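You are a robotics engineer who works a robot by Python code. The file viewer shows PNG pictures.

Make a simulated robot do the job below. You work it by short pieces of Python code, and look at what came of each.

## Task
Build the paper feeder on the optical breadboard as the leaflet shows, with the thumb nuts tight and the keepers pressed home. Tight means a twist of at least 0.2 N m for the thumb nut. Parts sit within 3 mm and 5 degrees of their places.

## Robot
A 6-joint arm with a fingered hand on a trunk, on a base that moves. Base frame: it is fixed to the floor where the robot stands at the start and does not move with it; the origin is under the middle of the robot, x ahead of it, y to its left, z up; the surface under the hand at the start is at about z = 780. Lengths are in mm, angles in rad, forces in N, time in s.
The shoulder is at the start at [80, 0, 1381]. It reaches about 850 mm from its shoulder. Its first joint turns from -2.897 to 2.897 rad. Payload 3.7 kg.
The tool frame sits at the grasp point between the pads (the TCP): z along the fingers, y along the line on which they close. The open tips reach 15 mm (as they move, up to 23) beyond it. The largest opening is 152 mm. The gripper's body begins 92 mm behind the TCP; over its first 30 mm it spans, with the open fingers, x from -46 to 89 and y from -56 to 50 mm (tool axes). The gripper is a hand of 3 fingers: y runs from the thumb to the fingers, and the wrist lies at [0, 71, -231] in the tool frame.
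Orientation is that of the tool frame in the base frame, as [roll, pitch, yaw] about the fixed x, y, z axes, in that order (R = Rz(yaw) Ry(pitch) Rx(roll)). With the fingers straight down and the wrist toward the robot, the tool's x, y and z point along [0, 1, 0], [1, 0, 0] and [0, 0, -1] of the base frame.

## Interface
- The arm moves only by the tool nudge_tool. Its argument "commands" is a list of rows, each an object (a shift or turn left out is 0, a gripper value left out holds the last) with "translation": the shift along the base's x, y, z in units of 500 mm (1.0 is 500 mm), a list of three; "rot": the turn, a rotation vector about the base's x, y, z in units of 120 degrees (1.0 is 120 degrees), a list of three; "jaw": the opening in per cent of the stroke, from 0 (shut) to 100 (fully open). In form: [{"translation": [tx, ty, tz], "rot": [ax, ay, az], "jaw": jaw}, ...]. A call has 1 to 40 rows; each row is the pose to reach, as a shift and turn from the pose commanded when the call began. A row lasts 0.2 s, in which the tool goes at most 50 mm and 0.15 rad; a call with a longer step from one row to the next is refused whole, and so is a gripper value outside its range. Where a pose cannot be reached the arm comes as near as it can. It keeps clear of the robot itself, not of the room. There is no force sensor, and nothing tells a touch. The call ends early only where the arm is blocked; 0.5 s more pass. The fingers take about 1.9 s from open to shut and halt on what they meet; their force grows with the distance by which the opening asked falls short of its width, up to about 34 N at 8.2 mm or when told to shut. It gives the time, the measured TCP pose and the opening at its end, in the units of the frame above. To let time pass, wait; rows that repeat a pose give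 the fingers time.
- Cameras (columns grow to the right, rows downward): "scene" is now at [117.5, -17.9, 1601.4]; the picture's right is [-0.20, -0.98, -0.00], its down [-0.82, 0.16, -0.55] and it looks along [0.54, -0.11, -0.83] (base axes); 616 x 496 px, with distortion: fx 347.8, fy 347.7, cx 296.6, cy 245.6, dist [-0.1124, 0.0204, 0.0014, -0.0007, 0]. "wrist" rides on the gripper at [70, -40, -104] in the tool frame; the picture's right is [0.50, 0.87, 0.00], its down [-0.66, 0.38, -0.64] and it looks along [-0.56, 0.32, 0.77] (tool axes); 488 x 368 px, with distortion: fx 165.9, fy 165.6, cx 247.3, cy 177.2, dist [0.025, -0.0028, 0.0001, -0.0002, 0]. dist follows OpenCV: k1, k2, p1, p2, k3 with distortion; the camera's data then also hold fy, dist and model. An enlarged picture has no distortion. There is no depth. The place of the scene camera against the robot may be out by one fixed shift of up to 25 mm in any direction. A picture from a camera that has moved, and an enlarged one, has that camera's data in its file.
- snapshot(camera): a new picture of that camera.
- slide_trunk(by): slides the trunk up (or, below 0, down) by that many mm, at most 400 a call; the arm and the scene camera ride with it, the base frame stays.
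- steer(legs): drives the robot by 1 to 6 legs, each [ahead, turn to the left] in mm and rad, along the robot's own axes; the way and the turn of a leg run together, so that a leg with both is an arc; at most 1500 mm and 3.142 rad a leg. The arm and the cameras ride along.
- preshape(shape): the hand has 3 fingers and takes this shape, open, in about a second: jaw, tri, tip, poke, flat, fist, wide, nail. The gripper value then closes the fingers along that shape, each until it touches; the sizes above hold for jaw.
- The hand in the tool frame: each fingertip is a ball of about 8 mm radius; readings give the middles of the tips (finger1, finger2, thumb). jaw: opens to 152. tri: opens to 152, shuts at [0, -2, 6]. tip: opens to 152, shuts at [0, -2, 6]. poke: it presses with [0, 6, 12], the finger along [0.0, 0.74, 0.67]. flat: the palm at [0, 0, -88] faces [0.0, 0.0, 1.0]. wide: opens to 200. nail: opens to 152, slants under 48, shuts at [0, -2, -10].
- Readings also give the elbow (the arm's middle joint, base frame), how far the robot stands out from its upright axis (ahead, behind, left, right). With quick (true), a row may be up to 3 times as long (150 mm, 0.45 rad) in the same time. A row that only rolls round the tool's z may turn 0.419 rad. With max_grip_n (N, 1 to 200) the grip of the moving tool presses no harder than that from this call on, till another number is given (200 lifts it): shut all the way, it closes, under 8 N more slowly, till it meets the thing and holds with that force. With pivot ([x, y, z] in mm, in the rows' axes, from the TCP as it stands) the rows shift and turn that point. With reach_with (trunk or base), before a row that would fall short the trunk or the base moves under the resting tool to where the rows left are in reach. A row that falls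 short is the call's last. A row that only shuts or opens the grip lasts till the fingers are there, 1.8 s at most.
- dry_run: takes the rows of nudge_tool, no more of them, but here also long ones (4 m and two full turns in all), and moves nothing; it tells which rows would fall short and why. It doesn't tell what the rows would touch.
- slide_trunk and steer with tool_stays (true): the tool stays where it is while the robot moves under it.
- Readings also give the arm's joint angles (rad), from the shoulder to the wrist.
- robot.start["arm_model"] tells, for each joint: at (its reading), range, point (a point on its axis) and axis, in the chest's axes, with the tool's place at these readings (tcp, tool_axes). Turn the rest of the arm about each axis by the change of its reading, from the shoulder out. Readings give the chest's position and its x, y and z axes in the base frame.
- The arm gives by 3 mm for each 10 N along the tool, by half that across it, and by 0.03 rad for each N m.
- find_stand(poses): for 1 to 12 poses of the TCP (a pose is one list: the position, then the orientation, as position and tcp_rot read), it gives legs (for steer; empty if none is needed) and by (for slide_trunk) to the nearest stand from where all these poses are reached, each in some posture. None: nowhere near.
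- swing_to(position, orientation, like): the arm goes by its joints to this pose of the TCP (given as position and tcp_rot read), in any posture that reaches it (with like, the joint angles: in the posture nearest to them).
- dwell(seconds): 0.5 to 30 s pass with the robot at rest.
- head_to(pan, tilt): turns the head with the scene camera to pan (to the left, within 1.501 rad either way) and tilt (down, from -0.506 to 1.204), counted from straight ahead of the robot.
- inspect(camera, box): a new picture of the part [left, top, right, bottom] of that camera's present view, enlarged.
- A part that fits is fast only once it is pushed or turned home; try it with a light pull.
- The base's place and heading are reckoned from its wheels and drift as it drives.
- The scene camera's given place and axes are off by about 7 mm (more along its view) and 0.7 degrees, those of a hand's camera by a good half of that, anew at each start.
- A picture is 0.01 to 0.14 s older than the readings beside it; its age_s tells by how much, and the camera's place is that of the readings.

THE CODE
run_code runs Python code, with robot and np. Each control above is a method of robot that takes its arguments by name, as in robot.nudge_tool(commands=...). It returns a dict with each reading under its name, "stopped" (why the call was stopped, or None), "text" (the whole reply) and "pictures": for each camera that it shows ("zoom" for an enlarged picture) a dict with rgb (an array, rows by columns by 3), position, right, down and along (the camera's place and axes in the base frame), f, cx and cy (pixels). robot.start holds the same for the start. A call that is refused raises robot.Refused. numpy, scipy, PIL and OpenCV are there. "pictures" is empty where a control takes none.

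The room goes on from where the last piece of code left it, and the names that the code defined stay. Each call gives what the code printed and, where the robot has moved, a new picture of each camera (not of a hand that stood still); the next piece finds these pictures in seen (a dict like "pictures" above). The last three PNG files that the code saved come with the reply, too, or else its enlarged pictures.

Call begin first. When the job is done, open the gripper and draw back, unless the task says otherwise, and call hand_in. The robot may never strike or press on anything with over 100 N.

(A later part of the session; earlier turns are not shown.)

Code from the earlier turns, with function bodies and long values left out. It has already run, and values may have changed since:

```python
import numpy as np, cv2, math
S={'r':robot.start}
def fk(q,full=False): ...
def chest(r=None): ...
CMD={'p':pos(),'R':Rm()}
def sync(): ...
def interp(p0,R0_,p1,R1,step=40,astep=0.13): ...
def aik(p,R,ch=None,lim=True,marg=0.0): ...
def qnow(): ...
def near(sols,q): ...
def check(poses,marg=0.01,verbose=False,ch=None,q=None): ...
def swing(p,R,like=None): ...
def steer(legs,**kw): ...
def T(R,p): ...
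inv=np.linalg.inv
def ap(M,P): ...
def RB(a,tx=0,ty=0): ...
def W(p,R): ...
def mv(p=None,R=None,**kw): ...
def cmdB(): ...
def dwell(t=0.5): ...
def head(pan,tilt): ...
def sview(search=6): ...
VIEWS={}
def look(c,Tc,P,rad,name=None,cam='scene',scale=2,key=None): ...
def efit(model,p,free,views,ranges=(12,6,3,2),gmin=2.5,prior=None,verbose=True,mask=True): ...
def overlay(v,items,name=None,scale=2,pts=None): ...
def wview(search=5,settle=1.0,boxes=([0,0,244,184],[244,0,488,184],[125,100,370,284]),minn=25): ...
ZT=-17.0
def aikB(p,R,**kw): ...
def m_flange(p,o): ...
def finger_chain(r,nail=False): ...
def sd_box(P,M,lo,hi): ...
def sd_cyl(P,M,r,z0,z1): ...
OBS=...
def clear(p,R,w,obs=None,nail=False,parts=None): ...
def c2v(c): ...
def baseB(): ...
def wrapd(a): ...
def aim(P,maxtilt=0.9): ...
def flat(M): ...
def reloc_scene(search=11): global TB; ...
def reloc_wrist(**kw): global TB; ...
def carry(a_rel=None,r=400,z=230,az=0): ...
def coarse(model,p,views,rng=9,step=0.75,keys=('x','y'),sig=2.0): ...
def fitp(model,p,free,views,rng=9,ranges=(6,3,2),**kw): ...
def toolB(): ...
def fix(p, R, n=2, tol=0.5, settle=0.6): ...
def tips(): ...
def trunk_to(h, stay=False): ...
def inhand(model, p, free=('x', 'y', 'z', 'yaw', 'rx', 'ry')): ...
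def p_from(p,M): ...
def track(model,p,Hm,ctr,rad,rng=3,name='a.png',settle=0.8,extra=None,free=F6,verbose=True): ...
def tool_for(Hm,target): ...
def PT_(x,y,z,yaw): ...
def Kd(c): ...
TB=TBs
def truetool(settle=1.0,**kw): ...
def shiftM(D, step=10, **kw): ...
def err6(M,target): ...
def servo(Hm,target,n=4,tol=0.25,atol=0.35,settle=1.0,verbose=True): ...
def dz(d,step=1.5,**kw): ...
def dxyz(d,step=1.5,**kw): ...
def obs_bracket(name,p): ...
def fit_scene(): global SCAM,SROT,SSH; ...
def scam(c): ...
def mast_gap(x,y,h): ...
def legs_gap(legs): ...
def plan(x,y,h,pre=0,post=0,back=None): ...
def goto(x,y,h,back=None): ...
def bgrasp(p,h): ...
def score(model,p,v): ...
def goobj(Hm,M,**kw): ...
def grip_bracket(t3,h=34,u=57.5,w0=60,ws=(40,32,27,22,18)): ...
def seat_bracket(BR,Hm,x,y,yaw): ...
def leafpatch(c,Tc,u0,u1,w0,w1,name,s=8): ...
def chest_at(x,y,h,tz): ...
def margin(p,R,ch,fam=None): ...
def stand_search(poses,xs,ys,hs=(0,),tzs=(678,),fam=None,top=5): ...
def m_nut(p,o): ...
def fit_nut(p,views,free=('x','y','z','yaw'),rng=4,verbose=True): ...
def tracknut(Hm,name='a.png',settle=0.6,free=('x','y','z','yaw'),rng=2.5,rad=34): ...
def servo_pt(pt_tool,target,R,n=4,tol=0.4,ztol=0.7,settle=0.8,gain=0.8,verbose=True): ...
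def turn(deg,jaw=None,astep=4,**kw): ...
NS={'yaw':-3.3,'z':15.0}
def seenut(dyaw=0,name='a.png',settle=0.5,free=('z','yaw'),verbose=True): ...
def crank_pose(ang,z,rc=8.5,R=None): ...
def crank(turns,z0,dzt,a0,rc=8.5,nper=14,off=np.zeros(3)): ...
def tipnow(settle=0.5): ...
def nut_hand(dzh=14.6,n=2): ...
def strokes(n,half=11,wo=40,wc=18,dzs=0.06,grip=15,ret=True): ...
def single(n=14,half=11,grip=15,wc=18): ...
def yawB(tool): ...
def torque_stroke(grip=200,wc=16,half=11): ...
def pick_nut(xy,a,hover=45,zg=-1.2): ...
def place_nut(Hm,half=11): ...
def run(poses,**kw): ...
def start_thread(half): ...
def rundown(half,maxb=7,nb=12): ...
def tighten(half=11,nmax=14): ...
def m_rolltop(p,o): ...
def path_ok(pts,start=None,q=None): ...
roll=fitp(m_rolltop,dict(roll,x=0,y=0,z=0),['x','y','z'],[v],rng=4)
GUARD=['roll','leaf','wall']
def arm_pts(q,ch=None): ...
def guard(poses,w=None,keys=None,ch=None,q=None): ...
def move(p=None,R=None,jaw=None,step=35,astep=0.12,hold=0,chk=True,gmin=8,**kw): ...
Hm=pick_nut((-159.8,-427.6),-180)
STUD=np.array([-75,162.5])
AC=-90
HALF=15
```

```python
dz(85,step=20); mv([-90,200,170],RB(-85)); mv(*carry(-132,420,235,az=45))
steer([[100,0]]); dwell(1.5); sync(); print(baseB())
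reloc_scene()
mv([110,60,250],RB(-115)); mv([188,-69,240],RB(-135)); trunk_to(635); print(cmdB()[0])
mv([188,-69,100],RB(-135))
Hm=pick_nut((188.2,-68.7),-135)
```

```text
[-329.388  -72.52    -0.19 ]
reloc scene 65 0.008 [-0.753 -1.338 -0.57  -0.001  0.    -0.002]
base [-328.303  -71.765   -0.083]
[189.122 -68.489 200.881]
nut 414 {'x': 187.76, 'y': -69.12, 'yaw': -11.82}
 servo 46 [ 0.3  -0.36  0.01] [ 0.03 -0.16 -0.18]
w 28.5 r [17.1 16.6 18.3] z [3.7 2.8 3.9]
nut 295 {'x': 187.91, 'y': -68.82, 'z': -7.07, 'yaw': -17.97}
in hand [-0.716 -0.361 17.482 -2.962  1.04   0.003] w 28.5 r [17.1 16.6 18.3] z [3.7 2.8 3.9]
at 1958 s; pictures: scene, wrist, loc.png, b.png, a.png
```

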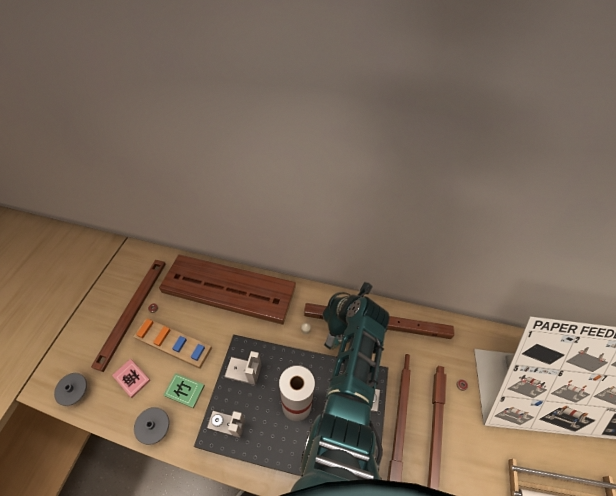

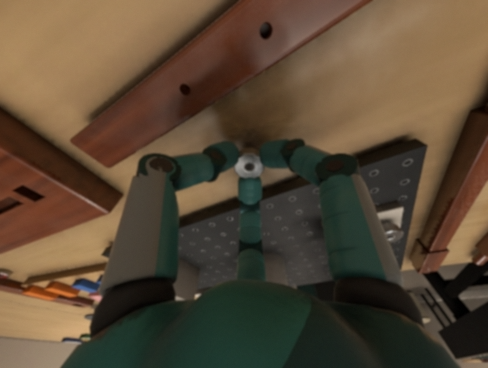

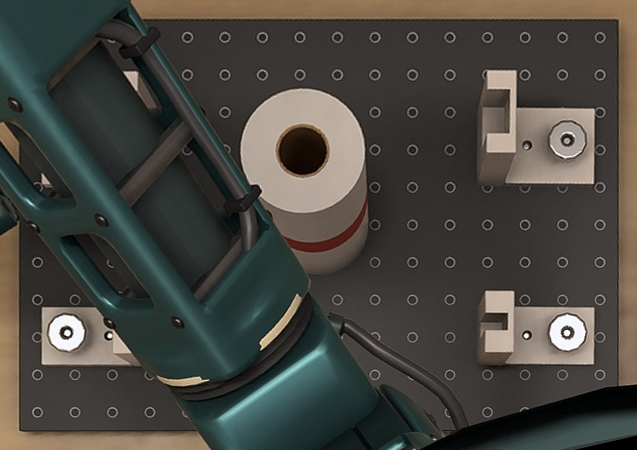

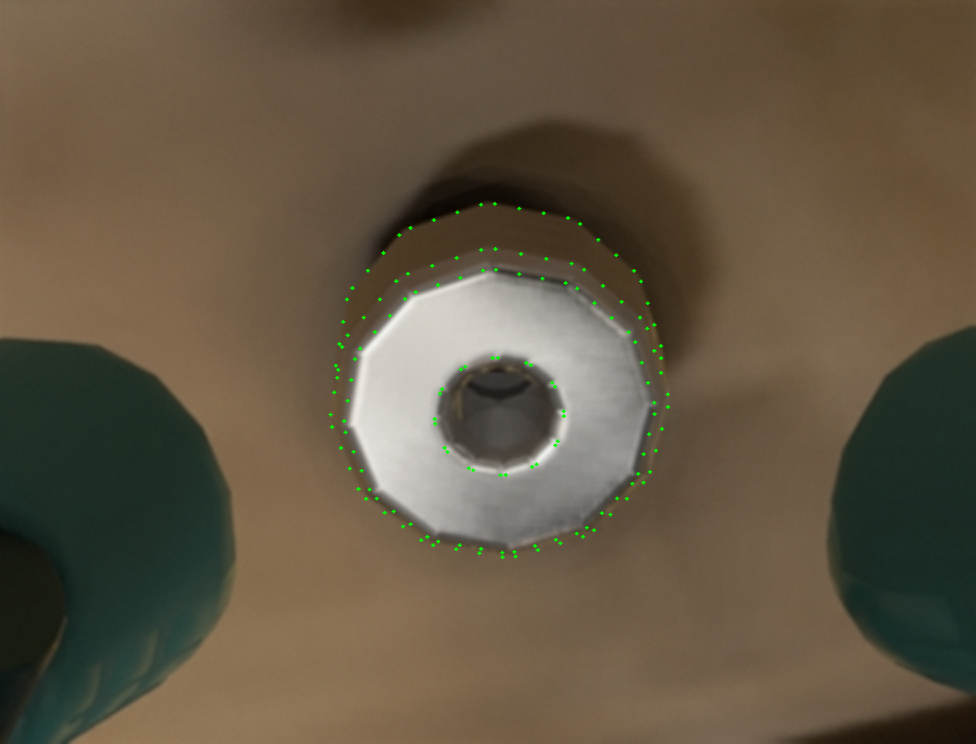

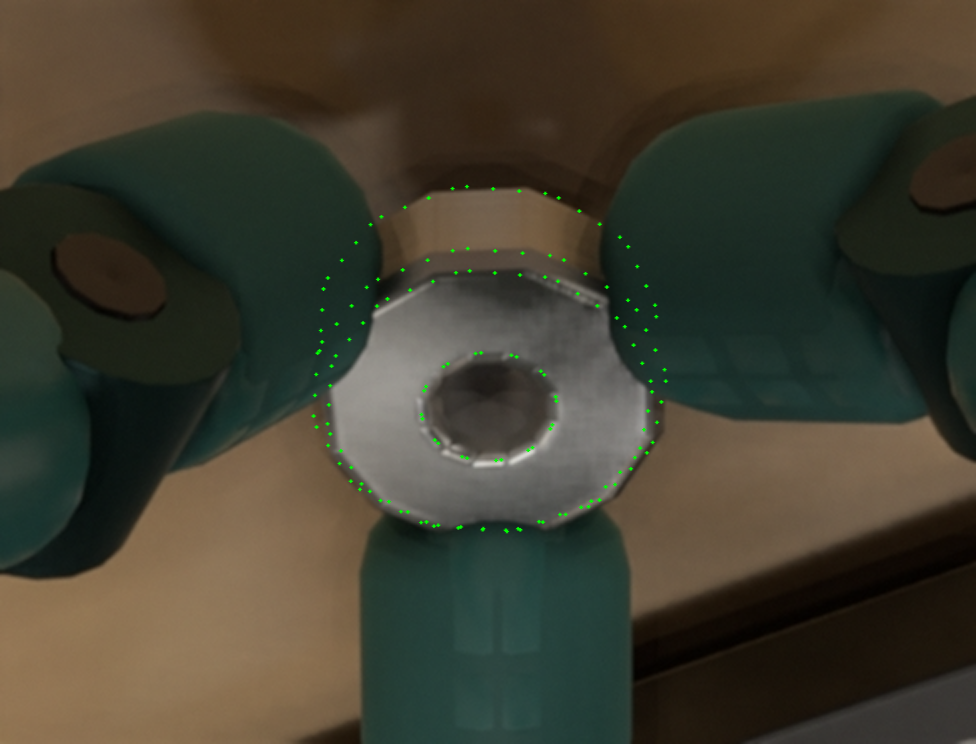

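```python
dz(60,step=20); mv([188,-69,170],RB(-130)); trunk_to(678)
STUD=np.array([50,162.5]); AC=-90; HALF=11
mv([150,80,200],RB(-105)); mv([50,170,170],RB(-82))
print([guard([W(np.r_[STUD,26],RB(AC+d))],42) for d in (-11,0,11)])
ok=place_nut(Hm,HALF)
if ok:
    dz(-0.5,step=1); start_thread(HALF); rundown(HALF,maxb=3)
```

```text
[(46.9, 'roll', 9, (np.float64(50.0), np.float64(162.0), np.float64(26.0))), (48.1, 'roll', 9, (np.float64(50.0), np.float64(162.0), np.float64(26.0))), (51.5, 'roll', 9, (np.float64(50.0), np.float64(162.0), np.float64(26.0)))]
reloc wrist 38 [-0.592  0.151  1.052] 0.0008
nut 270 {'x': 49.17, 'y': 161.91, 'z': 34.37, 'yaw': 59.26}
in hand [-0.566 -0.266 17.386 -2.867  1.28   0.002] w 28.5 r [17.1 16.9 18.3] z [3.7 3.7 3.9]
HN [-0.421 -0.356 17.154]
 servo 38 [-0.67 -0.46 11.1 ] [-0.1  -0.08 -0.16]
 servo 32 [-0.62 -0.27  0.33] [-0.11 -0.08 -0.15]
 servo 33 [ 0.72  0.12 -0.19] [-0.09 -0.1  -0.15]
 servo 33 [ 0.68  0.11 -0.21] [-0.09 -0.1  -0.15]
20 [ 0.59  0.15 19.99]
17 [-0.58 -0.07 17.39]
14.5 [-0.2  -0.06 14.47]
12 [-0.54 -0.59 11.96]
nut z 13.99 yaw 58.8 (239) xy [0.02 0.  ] tool [-0.02 -0.89 29.13] a -78.8 n 30 w 28.8 r [17.1 16.9 18.3] z [3.7 3.7 3.9]
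nut z 13.90 yaw 37.4 (285) xy [ 0.02 -0.  ] tool [-0.23 -0.88 29.  ] a -100.7 n 43 w 28.8 r [17.1 17.8 18.3] z [3.7 3.2 3.9]
nut z 13.97 yaw 37.6 (481) xy [0.01 0.01] tool [ 0.72  0.09 30.5 ] a -89.8 n 39 w 42.7 r [28.5 29.  29.3] z [5.7 6.3 6.2]
nut z 13.37 yaw 26.0 (492) xy [0.09 0.04] tool [ 0.14 -0.21 28.94] a -89.9 n 38 w 39.3 r [28.5 27.9 28.6] z [5.7 6.7 5.9]
nut z 12.60 yaw 18.0 (490) xy [0.02 0.01] tool [ 0.64 -0.37 28.12] a -89.6 n 37 w 39.0 r [28.5 27.9 28.6] z [5.7 6.7 5.9]
nut z 11.96 yaw 3.0 (478) xy [0.08 0.04] tool [-0.57  0.24 27.21] a -89.6 n 37 w 41.4 r [28.5 29.4 28.6] z [5.7 5.2 5.9]
at 2151 s; pictures: scene, wrist, a.png
```

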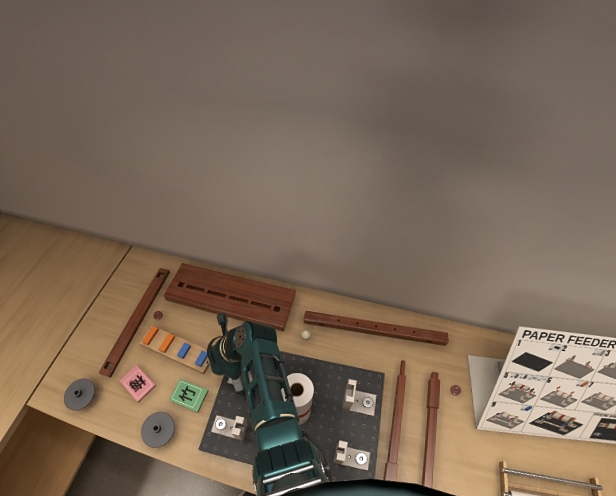

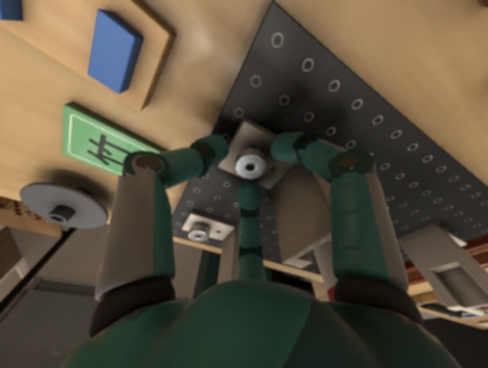

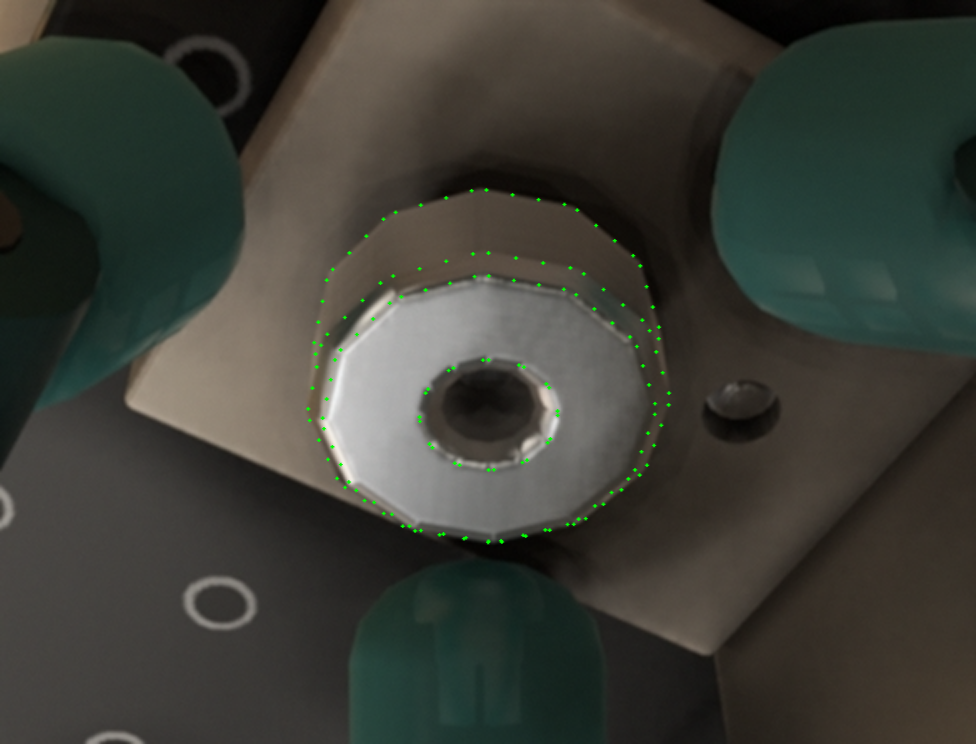

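```python
print(STUD, AC, HALF)
print(toolB())
r = rundown(HALF)
print(r)
```

```text
[ 50.  162.5] -90 11
[[  1.      0.007  -0.002  50.518]
 [  0.007  -1.      0.002 162.82 ]
 [ -0.002  -0.002  -1.     26.529]
 [  0.      0.      0.      1.   ]]
nut z 11.21 yaw -9.5 (484) xy [0.05 0.01] tool [ 0.17 -0.97 26.82] a -89.7 n 37 w 39.5 r [27.7 27.8 27.7] z [6.3 5.9 5.8]
nut z 10.50 yaw -20.4 (480) xy [0.02 0.04] tool [-0.24  0.5  25.24] a -89.6 n 37 w 40.6 r [27.1 27.8 27.7] z [6.5 5.9 5.8]
nut z 10.01 yaw -13.8 (462) xy [0.01 0.02] tool [ 0.34  0.13 25.16] a -89.7 n 37 w 40.3 r [28.  27.8 27.7] z [6.  5.9 5.8]
None
at 2306 s; pictures: scene, wrist, a.png
```

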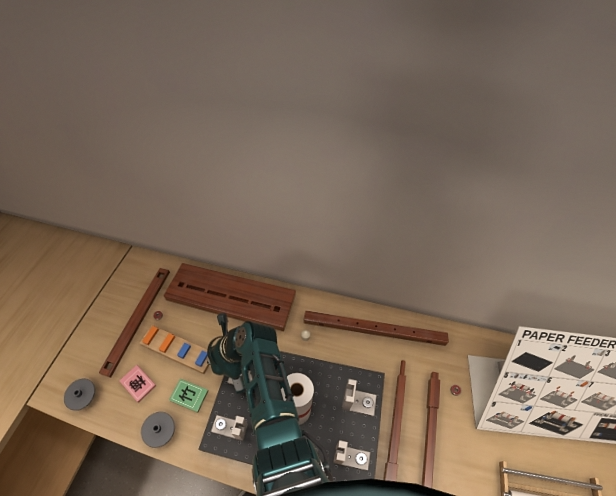

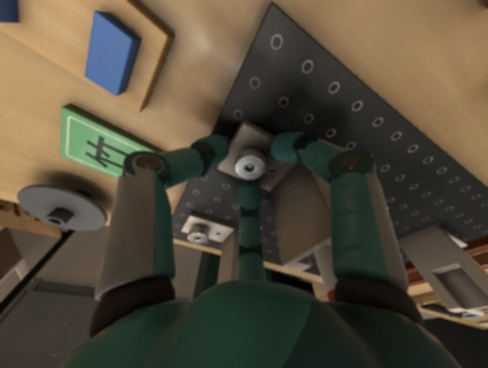

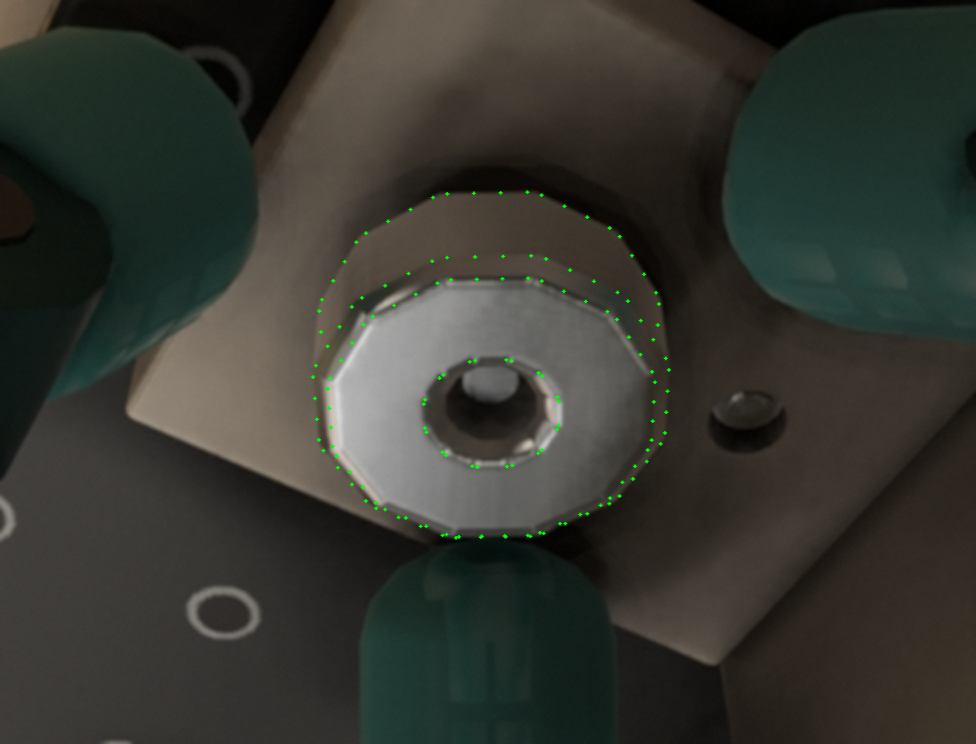

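```python
r = tighten()
print(r)
```

```text
yaw open -78.95 shut -78.90 end -100.34 freed -100.62 springback 0.28 deg = 0.16 Nm; nut turned -19.1 z 10.07 | w 21.6 r [18.4 17.4 17. ] z [5.2 4.6 4.7] [ 28.5 152.7 -89.3]
yaw open -78.64 shut -78.35 end -100.24 freed -100.55 springback 0.31 deg = 0.18 Nm; nut turned -10.7 z 9.99 | w 26.4 r [18.5 19.  15.7] z [2.3 5.3 4. ] [ 28.4 152.4 -89.3]
yaw open -78.87 shut -78.89 end -99.99 freed -100.46 springback 0.47 deg = 0.27 Nm; nut turned -13.6 z 9.96 | w 26.2 r [21.  14.9 17.2] z [2.9 4.6 4.2] [ 26.3 149.8 -90.7]
yaw open -78.82 shut -78.19 end -100.22 freed -100.56 springback 0.35 deg = 0.20 Nm; nut turned -3.0 z 10.06 | w 25.7 r [20.4 19.4 12.7] z [2.7 5.1 3. ] [ 29.7 149.3 -90.5]
yaw open -78.48 shut -78.52 end -100.00 freed -100.56 springback 0.57 deg = 0.33 Nm; nut turned -19.0 z 9.87 | w 23.3 r [18.9 16.  17.3] z [4.5 4.8 5.6] [ 29.1 149.1 -89. ]
yaw open -78.94 shut -78.39 end -99.77 freed -100.42 springback 0.65 deg = 0.38 Nm; nut turned -3.0 z 9.95 | w 26.2 r [18.6 18.6 14.9] z [3.7 1.4 3.7] [ 27.9 146.4 -92.3]
yaw open -78.77 shut -78.75 end -99.96 freed -100.62 springback 0.66 deg = 0.39 Nm; nut turned -4.3 z 10.01 | w 21.4 r [19.4 17.4 15.6] z [5.2 4.8 5.4] [ 28.9 150.1 -90.7]
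yaw open -78.78 shut -78.67 end -99.86 freed -100.67 springback 0.81 deg = 0.47 Nm; nut turned -4.9 z 10.00 | w 24.5 r [21.6 15.3 14.9] z [3.2 3.9 4.9] [ 31.2 149.7 -88.5]
None
at 2391 s; pictures: scene, wrist, a.png
```

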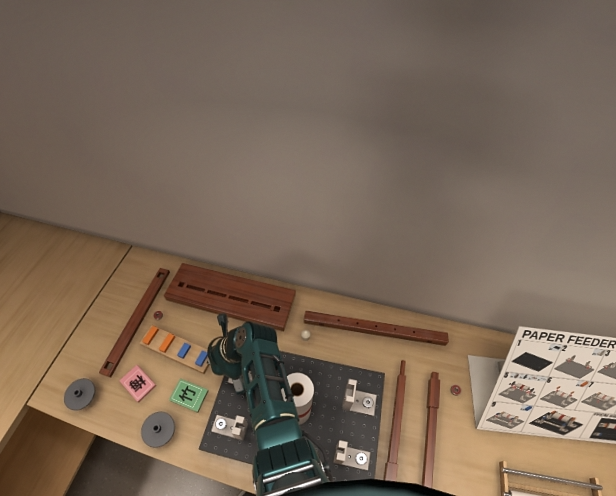

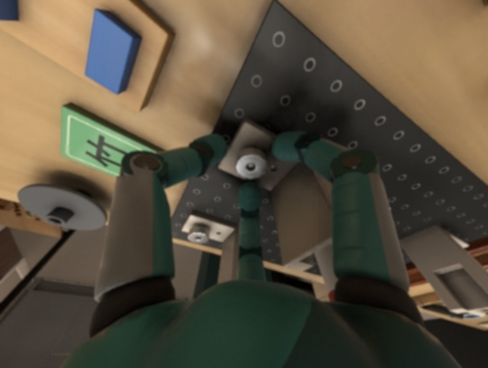

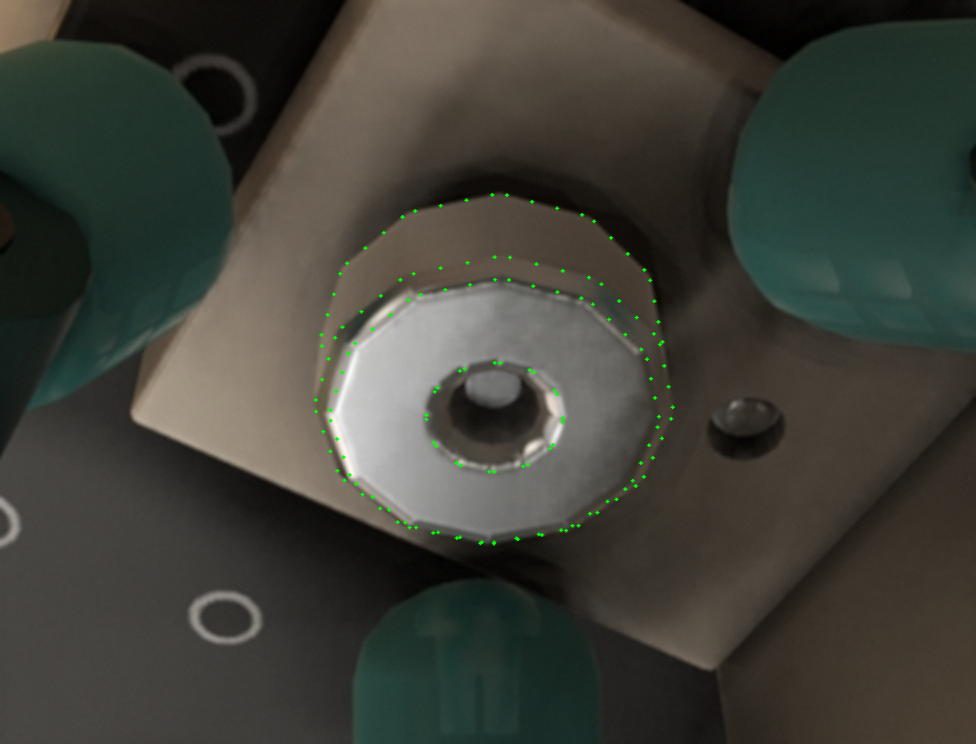

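```python
dz(85,step=20)
print(toolB()[:3,3])
import inspect as _ins, types
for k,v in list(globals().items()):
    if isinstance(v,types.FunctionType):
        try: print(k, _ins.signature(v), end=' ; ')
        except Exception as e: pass
print()
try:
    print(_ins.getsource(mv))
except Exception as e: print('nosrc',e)
print(list(VIEWS.keys()))
print(OBS)
```

```text
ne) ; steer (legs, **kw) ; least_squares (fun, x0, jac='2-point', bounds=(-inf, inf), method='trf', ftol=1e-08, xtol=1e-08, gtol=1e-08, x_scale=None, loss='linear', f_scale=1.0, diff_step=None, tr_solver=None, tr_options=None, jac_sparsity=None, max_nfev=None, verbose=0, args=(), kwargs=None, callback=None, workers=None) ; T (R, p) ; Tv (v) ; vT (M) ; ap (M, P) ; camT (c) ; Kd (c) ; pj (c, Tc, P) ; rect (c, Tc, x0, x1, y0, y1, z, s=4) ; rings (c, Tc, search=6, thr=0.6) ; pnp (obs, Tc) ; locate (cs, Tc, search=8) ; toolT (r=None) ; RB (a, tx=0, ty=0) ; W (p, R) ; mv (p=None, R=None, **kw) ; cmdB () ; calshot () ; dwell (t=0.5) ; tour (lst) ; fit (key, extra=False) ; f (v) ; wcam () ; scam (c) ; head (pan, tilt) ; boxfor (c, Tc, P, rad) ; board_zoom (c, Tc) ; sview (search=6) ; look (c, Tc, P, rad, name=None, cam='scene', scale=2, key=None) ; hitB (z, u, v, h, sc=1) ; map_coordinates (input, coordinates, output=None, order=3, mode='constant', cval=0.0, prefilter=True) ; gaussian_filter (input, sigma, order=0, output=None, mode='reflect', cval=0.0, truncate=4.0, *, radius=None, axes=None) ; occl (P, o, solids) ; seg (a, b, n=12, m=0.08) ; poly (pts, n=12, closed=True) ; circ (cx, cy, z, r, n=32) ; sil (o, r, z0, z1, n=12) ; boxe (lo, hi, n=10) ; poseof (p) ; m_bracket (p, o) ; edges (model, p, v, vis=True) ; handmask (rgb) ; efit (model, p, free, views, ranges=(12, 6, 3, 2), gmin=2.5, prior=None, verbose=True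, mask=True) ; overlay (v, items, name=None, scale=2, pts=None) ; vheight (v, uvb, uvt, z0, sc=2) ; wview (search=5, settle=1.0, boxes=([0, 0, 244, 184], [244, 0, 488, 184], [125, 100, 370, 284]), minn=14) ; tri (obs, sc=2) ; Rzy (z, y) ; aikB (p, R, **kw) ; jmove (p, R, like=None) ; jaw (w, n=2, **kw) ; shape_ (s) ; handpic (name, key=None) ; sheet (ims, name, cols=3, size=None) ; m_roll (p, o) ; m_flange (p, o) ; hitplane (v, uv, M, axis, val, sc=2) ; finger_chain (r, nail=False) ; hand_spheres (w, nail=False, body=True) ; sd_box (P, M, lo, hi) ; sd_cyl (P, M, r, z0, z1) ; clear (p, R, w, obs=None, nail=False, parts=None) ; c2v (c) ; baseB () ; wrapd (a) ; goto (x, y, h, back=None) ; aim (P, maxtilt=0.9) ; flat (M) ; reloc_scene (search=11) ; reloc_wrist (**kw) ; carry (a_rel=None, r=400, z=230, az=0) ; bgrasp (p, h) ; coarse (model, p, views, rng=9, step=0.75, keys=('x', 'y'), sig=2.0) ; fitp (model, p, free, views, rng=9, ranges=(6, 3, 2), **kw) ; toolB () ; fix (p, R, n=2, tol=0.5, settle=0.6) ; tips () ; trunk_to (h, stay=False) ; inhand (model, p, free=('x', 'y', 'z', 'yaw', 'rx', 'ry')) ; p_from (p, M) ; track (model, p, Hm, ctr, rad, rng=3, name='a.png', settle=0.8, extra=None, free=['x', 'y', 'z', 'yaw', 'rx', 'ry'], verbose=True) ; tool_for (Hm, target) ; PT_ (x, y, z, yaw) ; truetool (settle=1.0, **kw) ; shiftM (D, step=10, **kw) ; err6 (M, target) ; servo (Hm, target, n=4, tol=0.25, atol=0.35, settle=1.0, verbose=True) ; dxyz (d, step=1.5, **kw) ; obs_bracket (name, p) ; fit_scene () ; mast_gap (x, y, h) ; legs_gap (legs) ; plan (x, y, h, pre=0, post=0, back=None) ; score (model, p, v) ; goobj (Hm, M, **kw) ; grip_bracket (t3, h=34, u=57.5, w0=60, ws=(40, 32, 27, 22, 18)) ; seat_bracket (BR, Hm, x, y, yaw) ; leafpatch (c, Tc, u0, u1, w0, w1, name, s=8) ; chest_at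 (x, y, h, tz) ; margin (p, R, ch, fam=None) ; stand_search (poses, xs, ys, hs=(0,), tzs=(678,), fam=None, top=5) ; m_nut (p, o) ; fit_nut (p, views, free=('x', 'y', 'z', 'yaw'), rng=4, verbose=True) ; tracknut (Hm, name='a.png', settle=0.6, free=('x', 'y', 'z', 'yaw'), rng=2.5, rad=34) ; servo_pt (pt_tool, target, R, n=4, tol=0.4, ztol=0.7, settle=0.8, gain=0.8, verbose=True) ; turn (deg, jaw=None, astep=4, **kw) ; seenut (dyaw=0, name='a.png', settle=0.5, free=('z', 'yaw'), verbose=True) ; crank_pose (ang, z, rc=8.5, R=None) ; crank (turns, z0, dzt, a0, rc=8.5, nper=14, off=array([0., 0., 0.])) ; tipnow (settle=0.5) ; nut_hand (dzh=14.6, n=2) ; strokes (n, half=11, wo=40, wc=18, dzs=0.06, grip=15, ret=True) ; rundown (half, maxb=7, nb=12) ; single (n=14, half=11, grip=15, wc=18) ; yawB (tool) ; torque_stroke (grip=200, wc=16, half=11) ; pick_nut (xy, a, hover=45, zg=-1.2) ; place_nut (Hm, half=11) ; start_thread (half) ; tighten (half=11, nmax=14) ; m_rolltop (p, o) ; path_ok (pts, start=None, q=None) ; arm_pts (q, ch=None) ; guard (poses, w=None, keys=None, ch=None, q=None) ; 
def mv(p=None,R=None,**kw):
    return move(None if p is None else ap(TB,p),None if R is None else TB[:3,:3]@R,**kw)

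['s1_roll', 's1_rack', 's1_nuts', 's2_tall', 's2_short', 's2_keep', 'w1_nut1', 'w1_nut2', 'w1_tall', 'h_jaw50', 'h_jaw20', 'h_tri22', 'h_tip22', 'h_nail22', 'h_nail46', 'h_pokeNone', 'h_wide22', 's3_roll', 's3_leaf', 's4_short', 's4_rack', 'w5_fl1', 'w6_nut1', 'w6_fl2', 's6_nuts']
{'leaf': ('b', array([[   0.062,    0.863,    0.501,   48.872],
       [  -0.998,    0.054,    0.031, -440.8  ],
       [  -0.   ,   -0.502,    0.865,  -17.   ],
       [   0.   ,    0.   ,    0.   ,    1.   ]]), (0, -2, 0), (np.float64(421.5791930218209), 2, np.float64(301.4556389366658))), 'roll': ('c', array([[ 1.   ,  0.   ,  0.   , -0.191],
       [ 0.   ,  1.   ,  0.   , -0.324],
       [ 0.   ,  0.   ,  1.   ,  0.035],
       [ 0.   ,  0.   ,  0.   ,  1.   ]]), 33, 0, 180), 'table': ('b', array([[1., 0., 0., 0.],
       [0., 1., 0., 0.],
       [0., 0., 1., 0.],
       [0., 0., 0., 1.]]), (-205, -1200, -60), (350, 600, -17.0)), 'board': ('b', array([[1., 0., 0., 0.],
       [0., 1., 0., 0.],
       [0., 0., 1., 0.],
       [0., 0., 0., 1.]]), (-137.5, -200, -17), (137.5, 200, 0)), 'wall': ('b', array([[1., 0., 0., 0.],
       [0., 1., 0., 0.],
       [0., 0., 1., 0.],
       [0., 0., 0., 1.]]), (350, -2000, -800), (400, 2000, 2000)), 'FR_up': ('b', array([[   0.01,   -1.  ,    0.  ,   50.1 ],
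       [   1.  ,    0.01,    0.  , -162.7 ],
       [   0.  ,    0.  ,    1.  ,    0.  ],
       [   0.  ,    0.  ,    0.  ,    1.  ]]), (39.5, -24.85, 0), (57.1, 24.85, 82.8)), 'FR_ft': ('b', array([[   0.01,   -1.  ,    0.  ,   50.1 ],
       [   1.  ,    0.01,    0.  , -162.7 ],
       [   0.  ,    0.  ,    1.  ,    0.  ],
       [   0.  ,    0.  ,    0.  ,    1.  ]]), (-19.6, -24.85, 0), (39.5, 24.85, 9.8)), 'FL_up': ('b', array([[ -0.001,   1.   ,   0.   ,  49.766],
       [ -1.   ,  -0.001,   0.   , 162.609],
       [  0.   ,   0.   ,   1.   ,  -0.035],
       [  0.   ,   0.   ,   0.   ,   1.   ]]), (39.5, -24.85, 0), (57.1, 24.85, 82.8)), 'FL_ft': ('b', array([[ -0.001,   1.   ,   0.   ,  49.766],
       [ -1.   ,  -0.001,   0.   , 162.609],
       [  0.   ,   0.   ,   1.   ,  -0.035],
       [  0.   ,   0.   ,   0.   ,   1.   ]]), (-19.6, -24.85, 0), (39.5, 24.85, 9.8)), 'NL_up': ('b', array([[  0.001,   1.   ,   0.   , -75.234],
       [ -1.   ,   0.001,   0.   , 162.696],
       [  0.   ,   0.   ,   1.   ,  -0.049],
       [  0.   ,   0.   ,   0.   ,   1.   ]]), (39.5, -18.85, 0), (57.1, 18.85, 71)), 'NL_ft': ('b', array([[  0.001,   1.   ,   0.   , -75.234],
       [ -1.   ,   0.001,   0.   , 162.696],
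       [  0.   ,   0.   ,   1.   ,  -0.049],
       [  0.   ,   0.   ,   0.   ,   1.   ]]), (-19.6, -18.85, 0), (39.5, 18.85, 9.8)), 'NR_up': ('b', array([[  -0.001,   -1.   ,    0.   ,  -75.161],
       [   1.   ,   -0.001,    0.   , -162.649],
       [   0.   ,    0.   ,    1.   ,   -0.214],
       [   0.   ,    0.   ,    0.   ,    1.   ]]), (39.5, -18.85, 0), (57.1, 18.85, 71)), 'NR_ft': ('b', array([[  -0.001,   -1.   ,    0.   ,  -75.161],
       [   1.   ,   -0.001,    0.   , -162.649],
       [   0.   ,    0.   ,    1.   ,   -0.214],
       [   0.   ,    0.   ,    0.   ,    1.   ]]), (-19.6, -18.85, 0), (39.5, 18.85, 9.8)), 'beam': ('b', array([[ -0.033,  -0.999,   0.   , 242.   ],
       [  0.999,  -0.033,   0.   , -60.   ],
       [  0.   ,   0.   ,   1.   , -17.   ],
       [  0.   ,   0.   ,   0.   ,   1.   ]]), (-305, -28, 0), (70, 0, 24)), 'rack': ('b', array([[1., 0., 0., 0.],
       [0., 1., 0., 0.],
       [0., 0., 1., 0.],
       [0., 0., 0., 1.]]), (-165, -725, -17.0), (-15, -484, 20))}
at 2393 s; pictures: scene, wrist
```

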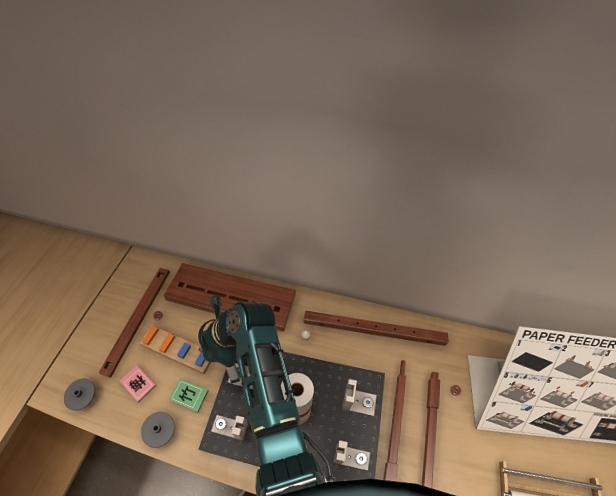

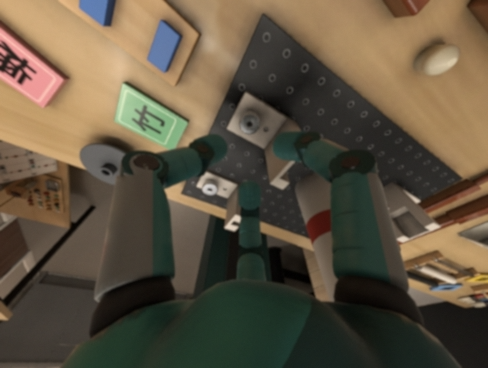

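```python
import os
print([f for f in os.listdir('.') if f.endswith('.png')])
head(-0.62,0.72)
c,Tc,n=sview(); print(n)
leafpatch(c,Tc,0,421,0,301,'a.png',s=3)
```

```text
['a.png', 'c.png', 'loc.png', 'b.png']
43
at 2395 s; pictures: scene, wrist, a.png
```

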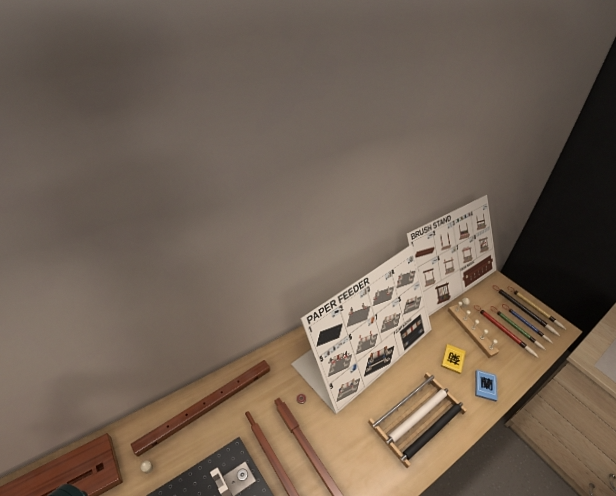

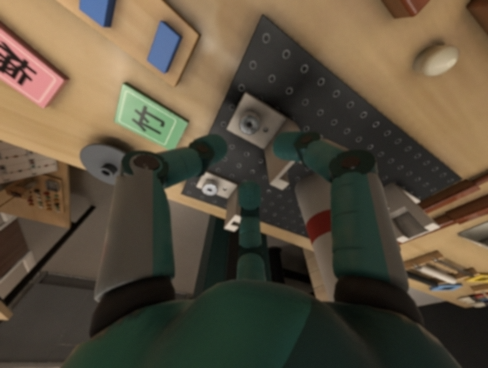

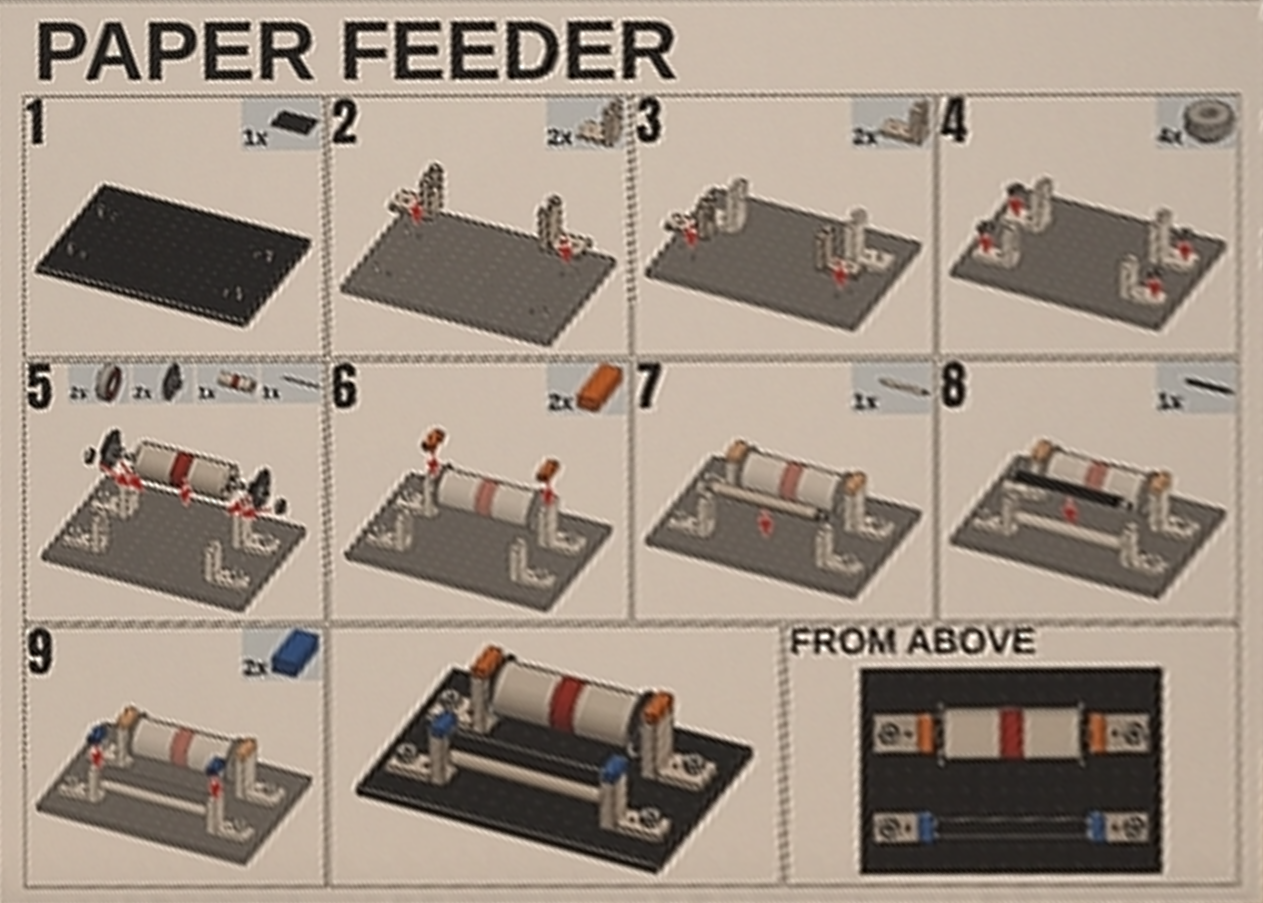

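```python
dz(25,step=20)
mv([-40,300,135],RB(-70),jaw=40)
c,Tc,n=wview(); print(n)
v1=look(c,Tc,[-121,309,0],55,'a.png','wrist',key='w7_fl1a')
aim([-60,250,0]); c,Tc,n=sview(); print(n)
v2=look(c,Tc,[-121,309,0],55,'b.png',key='s7_fl1')
overlay(VIEWS['s4_rack'],[],'c.png')
print(roll)
```

```text
70
59
{'x': -0.1912172417104263, 'y': -0.3238047845919251, 'z': 0.03515187466970598, 'L': 180, 'R': 33, 'rc': 14.35, 'ri': 12.75, 'b': 14.9, 'rx': 0, 'ry': 0, 'yaw': 0}
at 2401 s; pictures: scene, wrist, a.png, b.png, c.png
```

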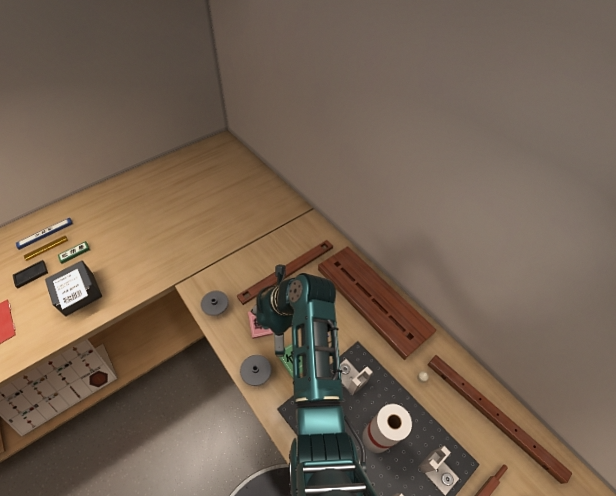

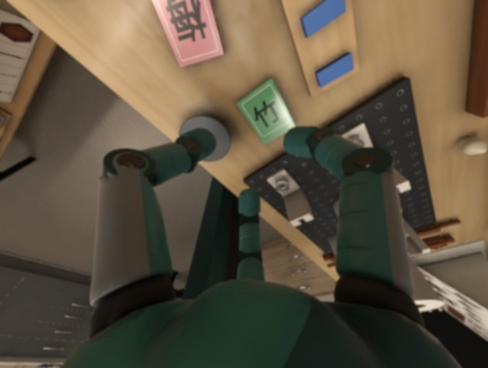

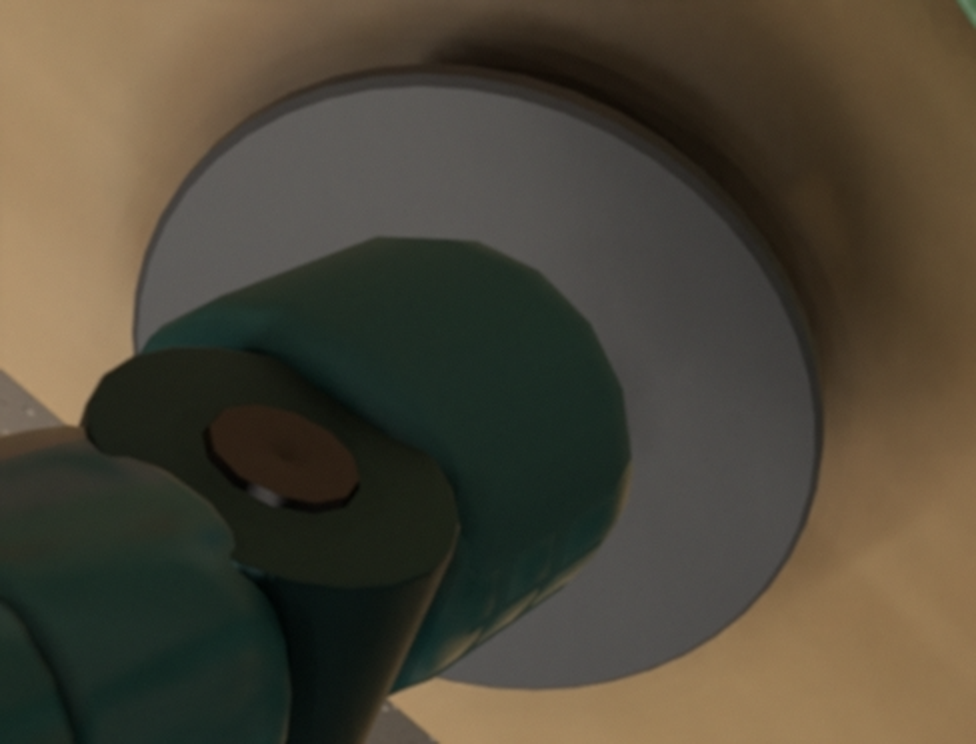

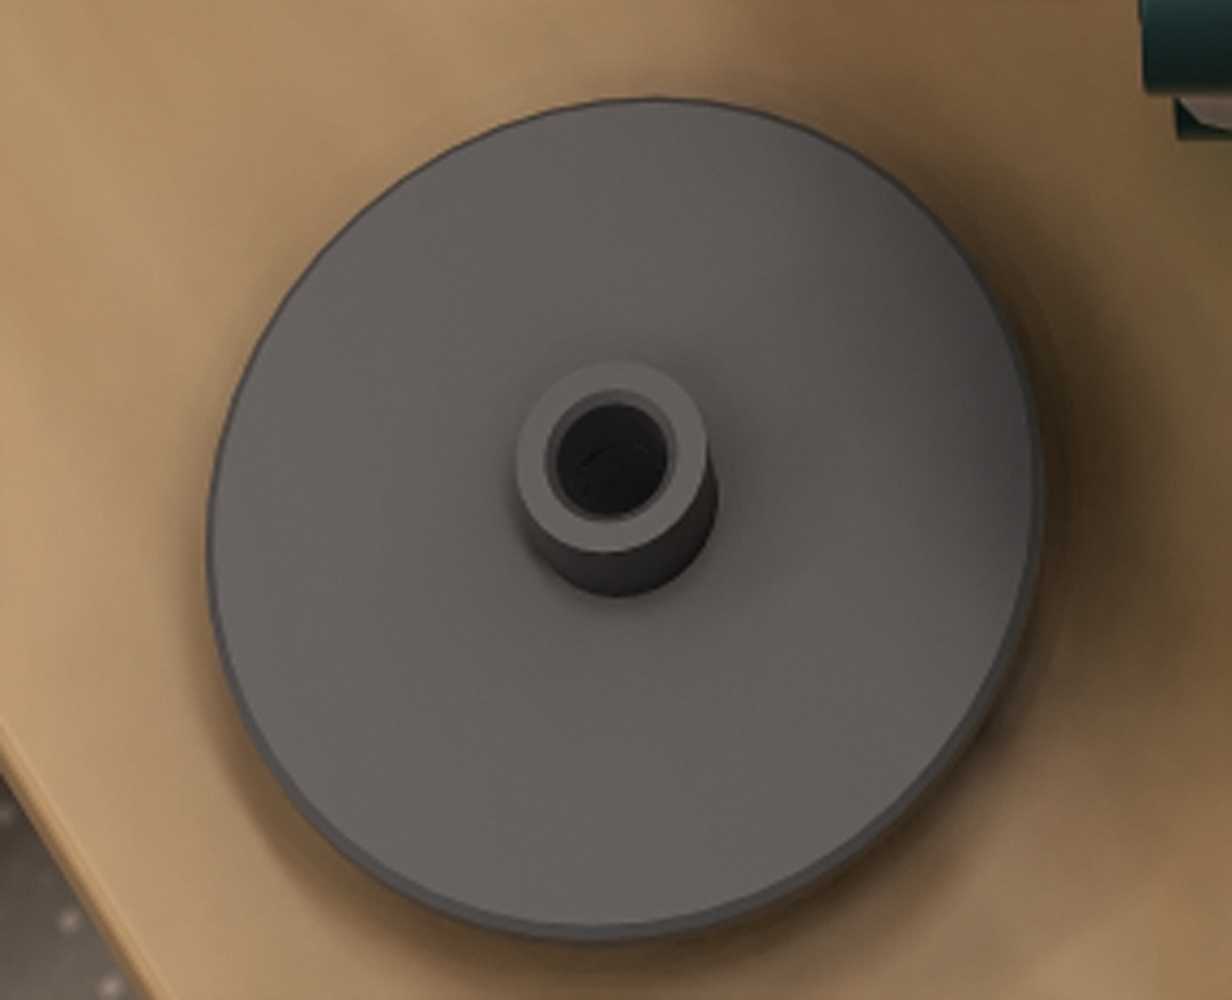

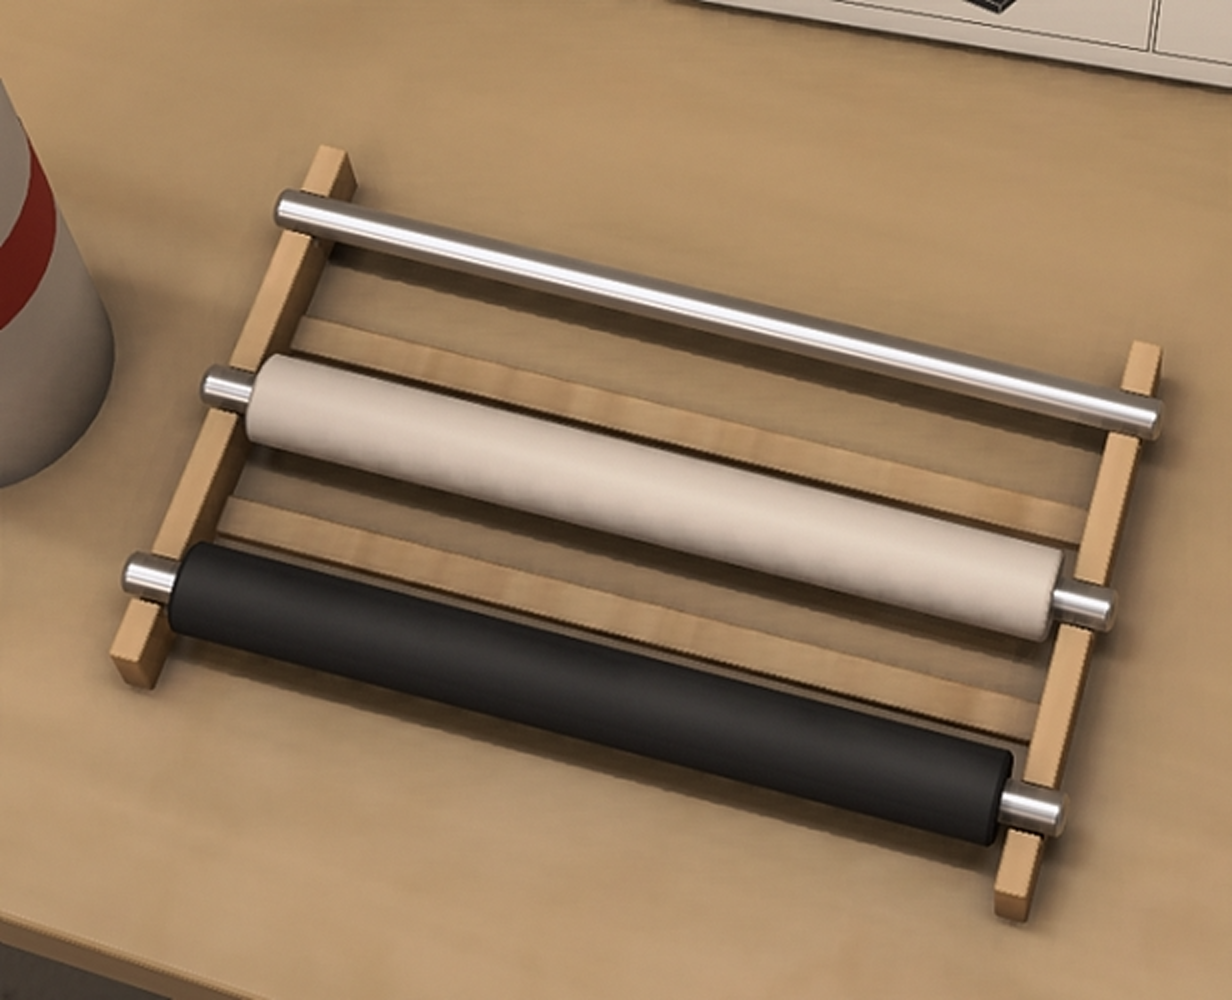

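```python
mv([-121,309,70],RB(-80),jaw=40)
c,Tc,n=wview(); print(n)
v1=look(c,Tc,[-121,309,0],55,None,'wrist',key='w7_fl1b')
FLG=dict(x=-121,y=309,z=ZT,h1=17,t=3,h2=12,R=40,r1=12.5,r2=9,rb=6.2,yaw=0,rx=0,ry=0)
q=coarse(m_flange,FLG,[v2],rng=9); q=efit(m_flange,q,['x','y','R','h2','r2'],[v2],ranges=(12,6,3))
best=None
for h1 in np.arange(6,26,1.):
    o=v2['T'][:3,3]; P=np.array([q['x'],q['y'],ZT+q['h1']+3]); k=(ZT+h1+3-o[2])/(P[2]-o[2]); P2=o+(P-o)*k
    q2=dict(q,x=P2[0],y=P2[1],h1=h1,R=q['R']*k); s=score(m_flange,q2,v1)
    if best is None or s>best[0]: best=(s,q2)
q=efit(m_flange,best[1],['x','y','R','h1','t','h2','r2','rb'],[v1,v2],ranges=(12,6,3,2))
overlay(v1,[(m_flange,q)],'a.png'); overlay(v2,[(m_flange,q)],'b.png')
```

```text
23
fit n [135] med 0.55 x=-121.65(0.03) y=309.70(0.03) R=39.42(0.03) h2=12.23(0.15) r2=9.05(0.03)
fit n [124, 148] med 0.19 x=-122.28(0.02) y=307.98(0.02) R=38.98(0.01) h1=24.28(0.06) t=0.01(0.09) h2=12.88(0.11) r2=8.97(0.03) rb=6.25(0.03)
at 2403 s; pictures: scene, wrist, a.png, b.png
```

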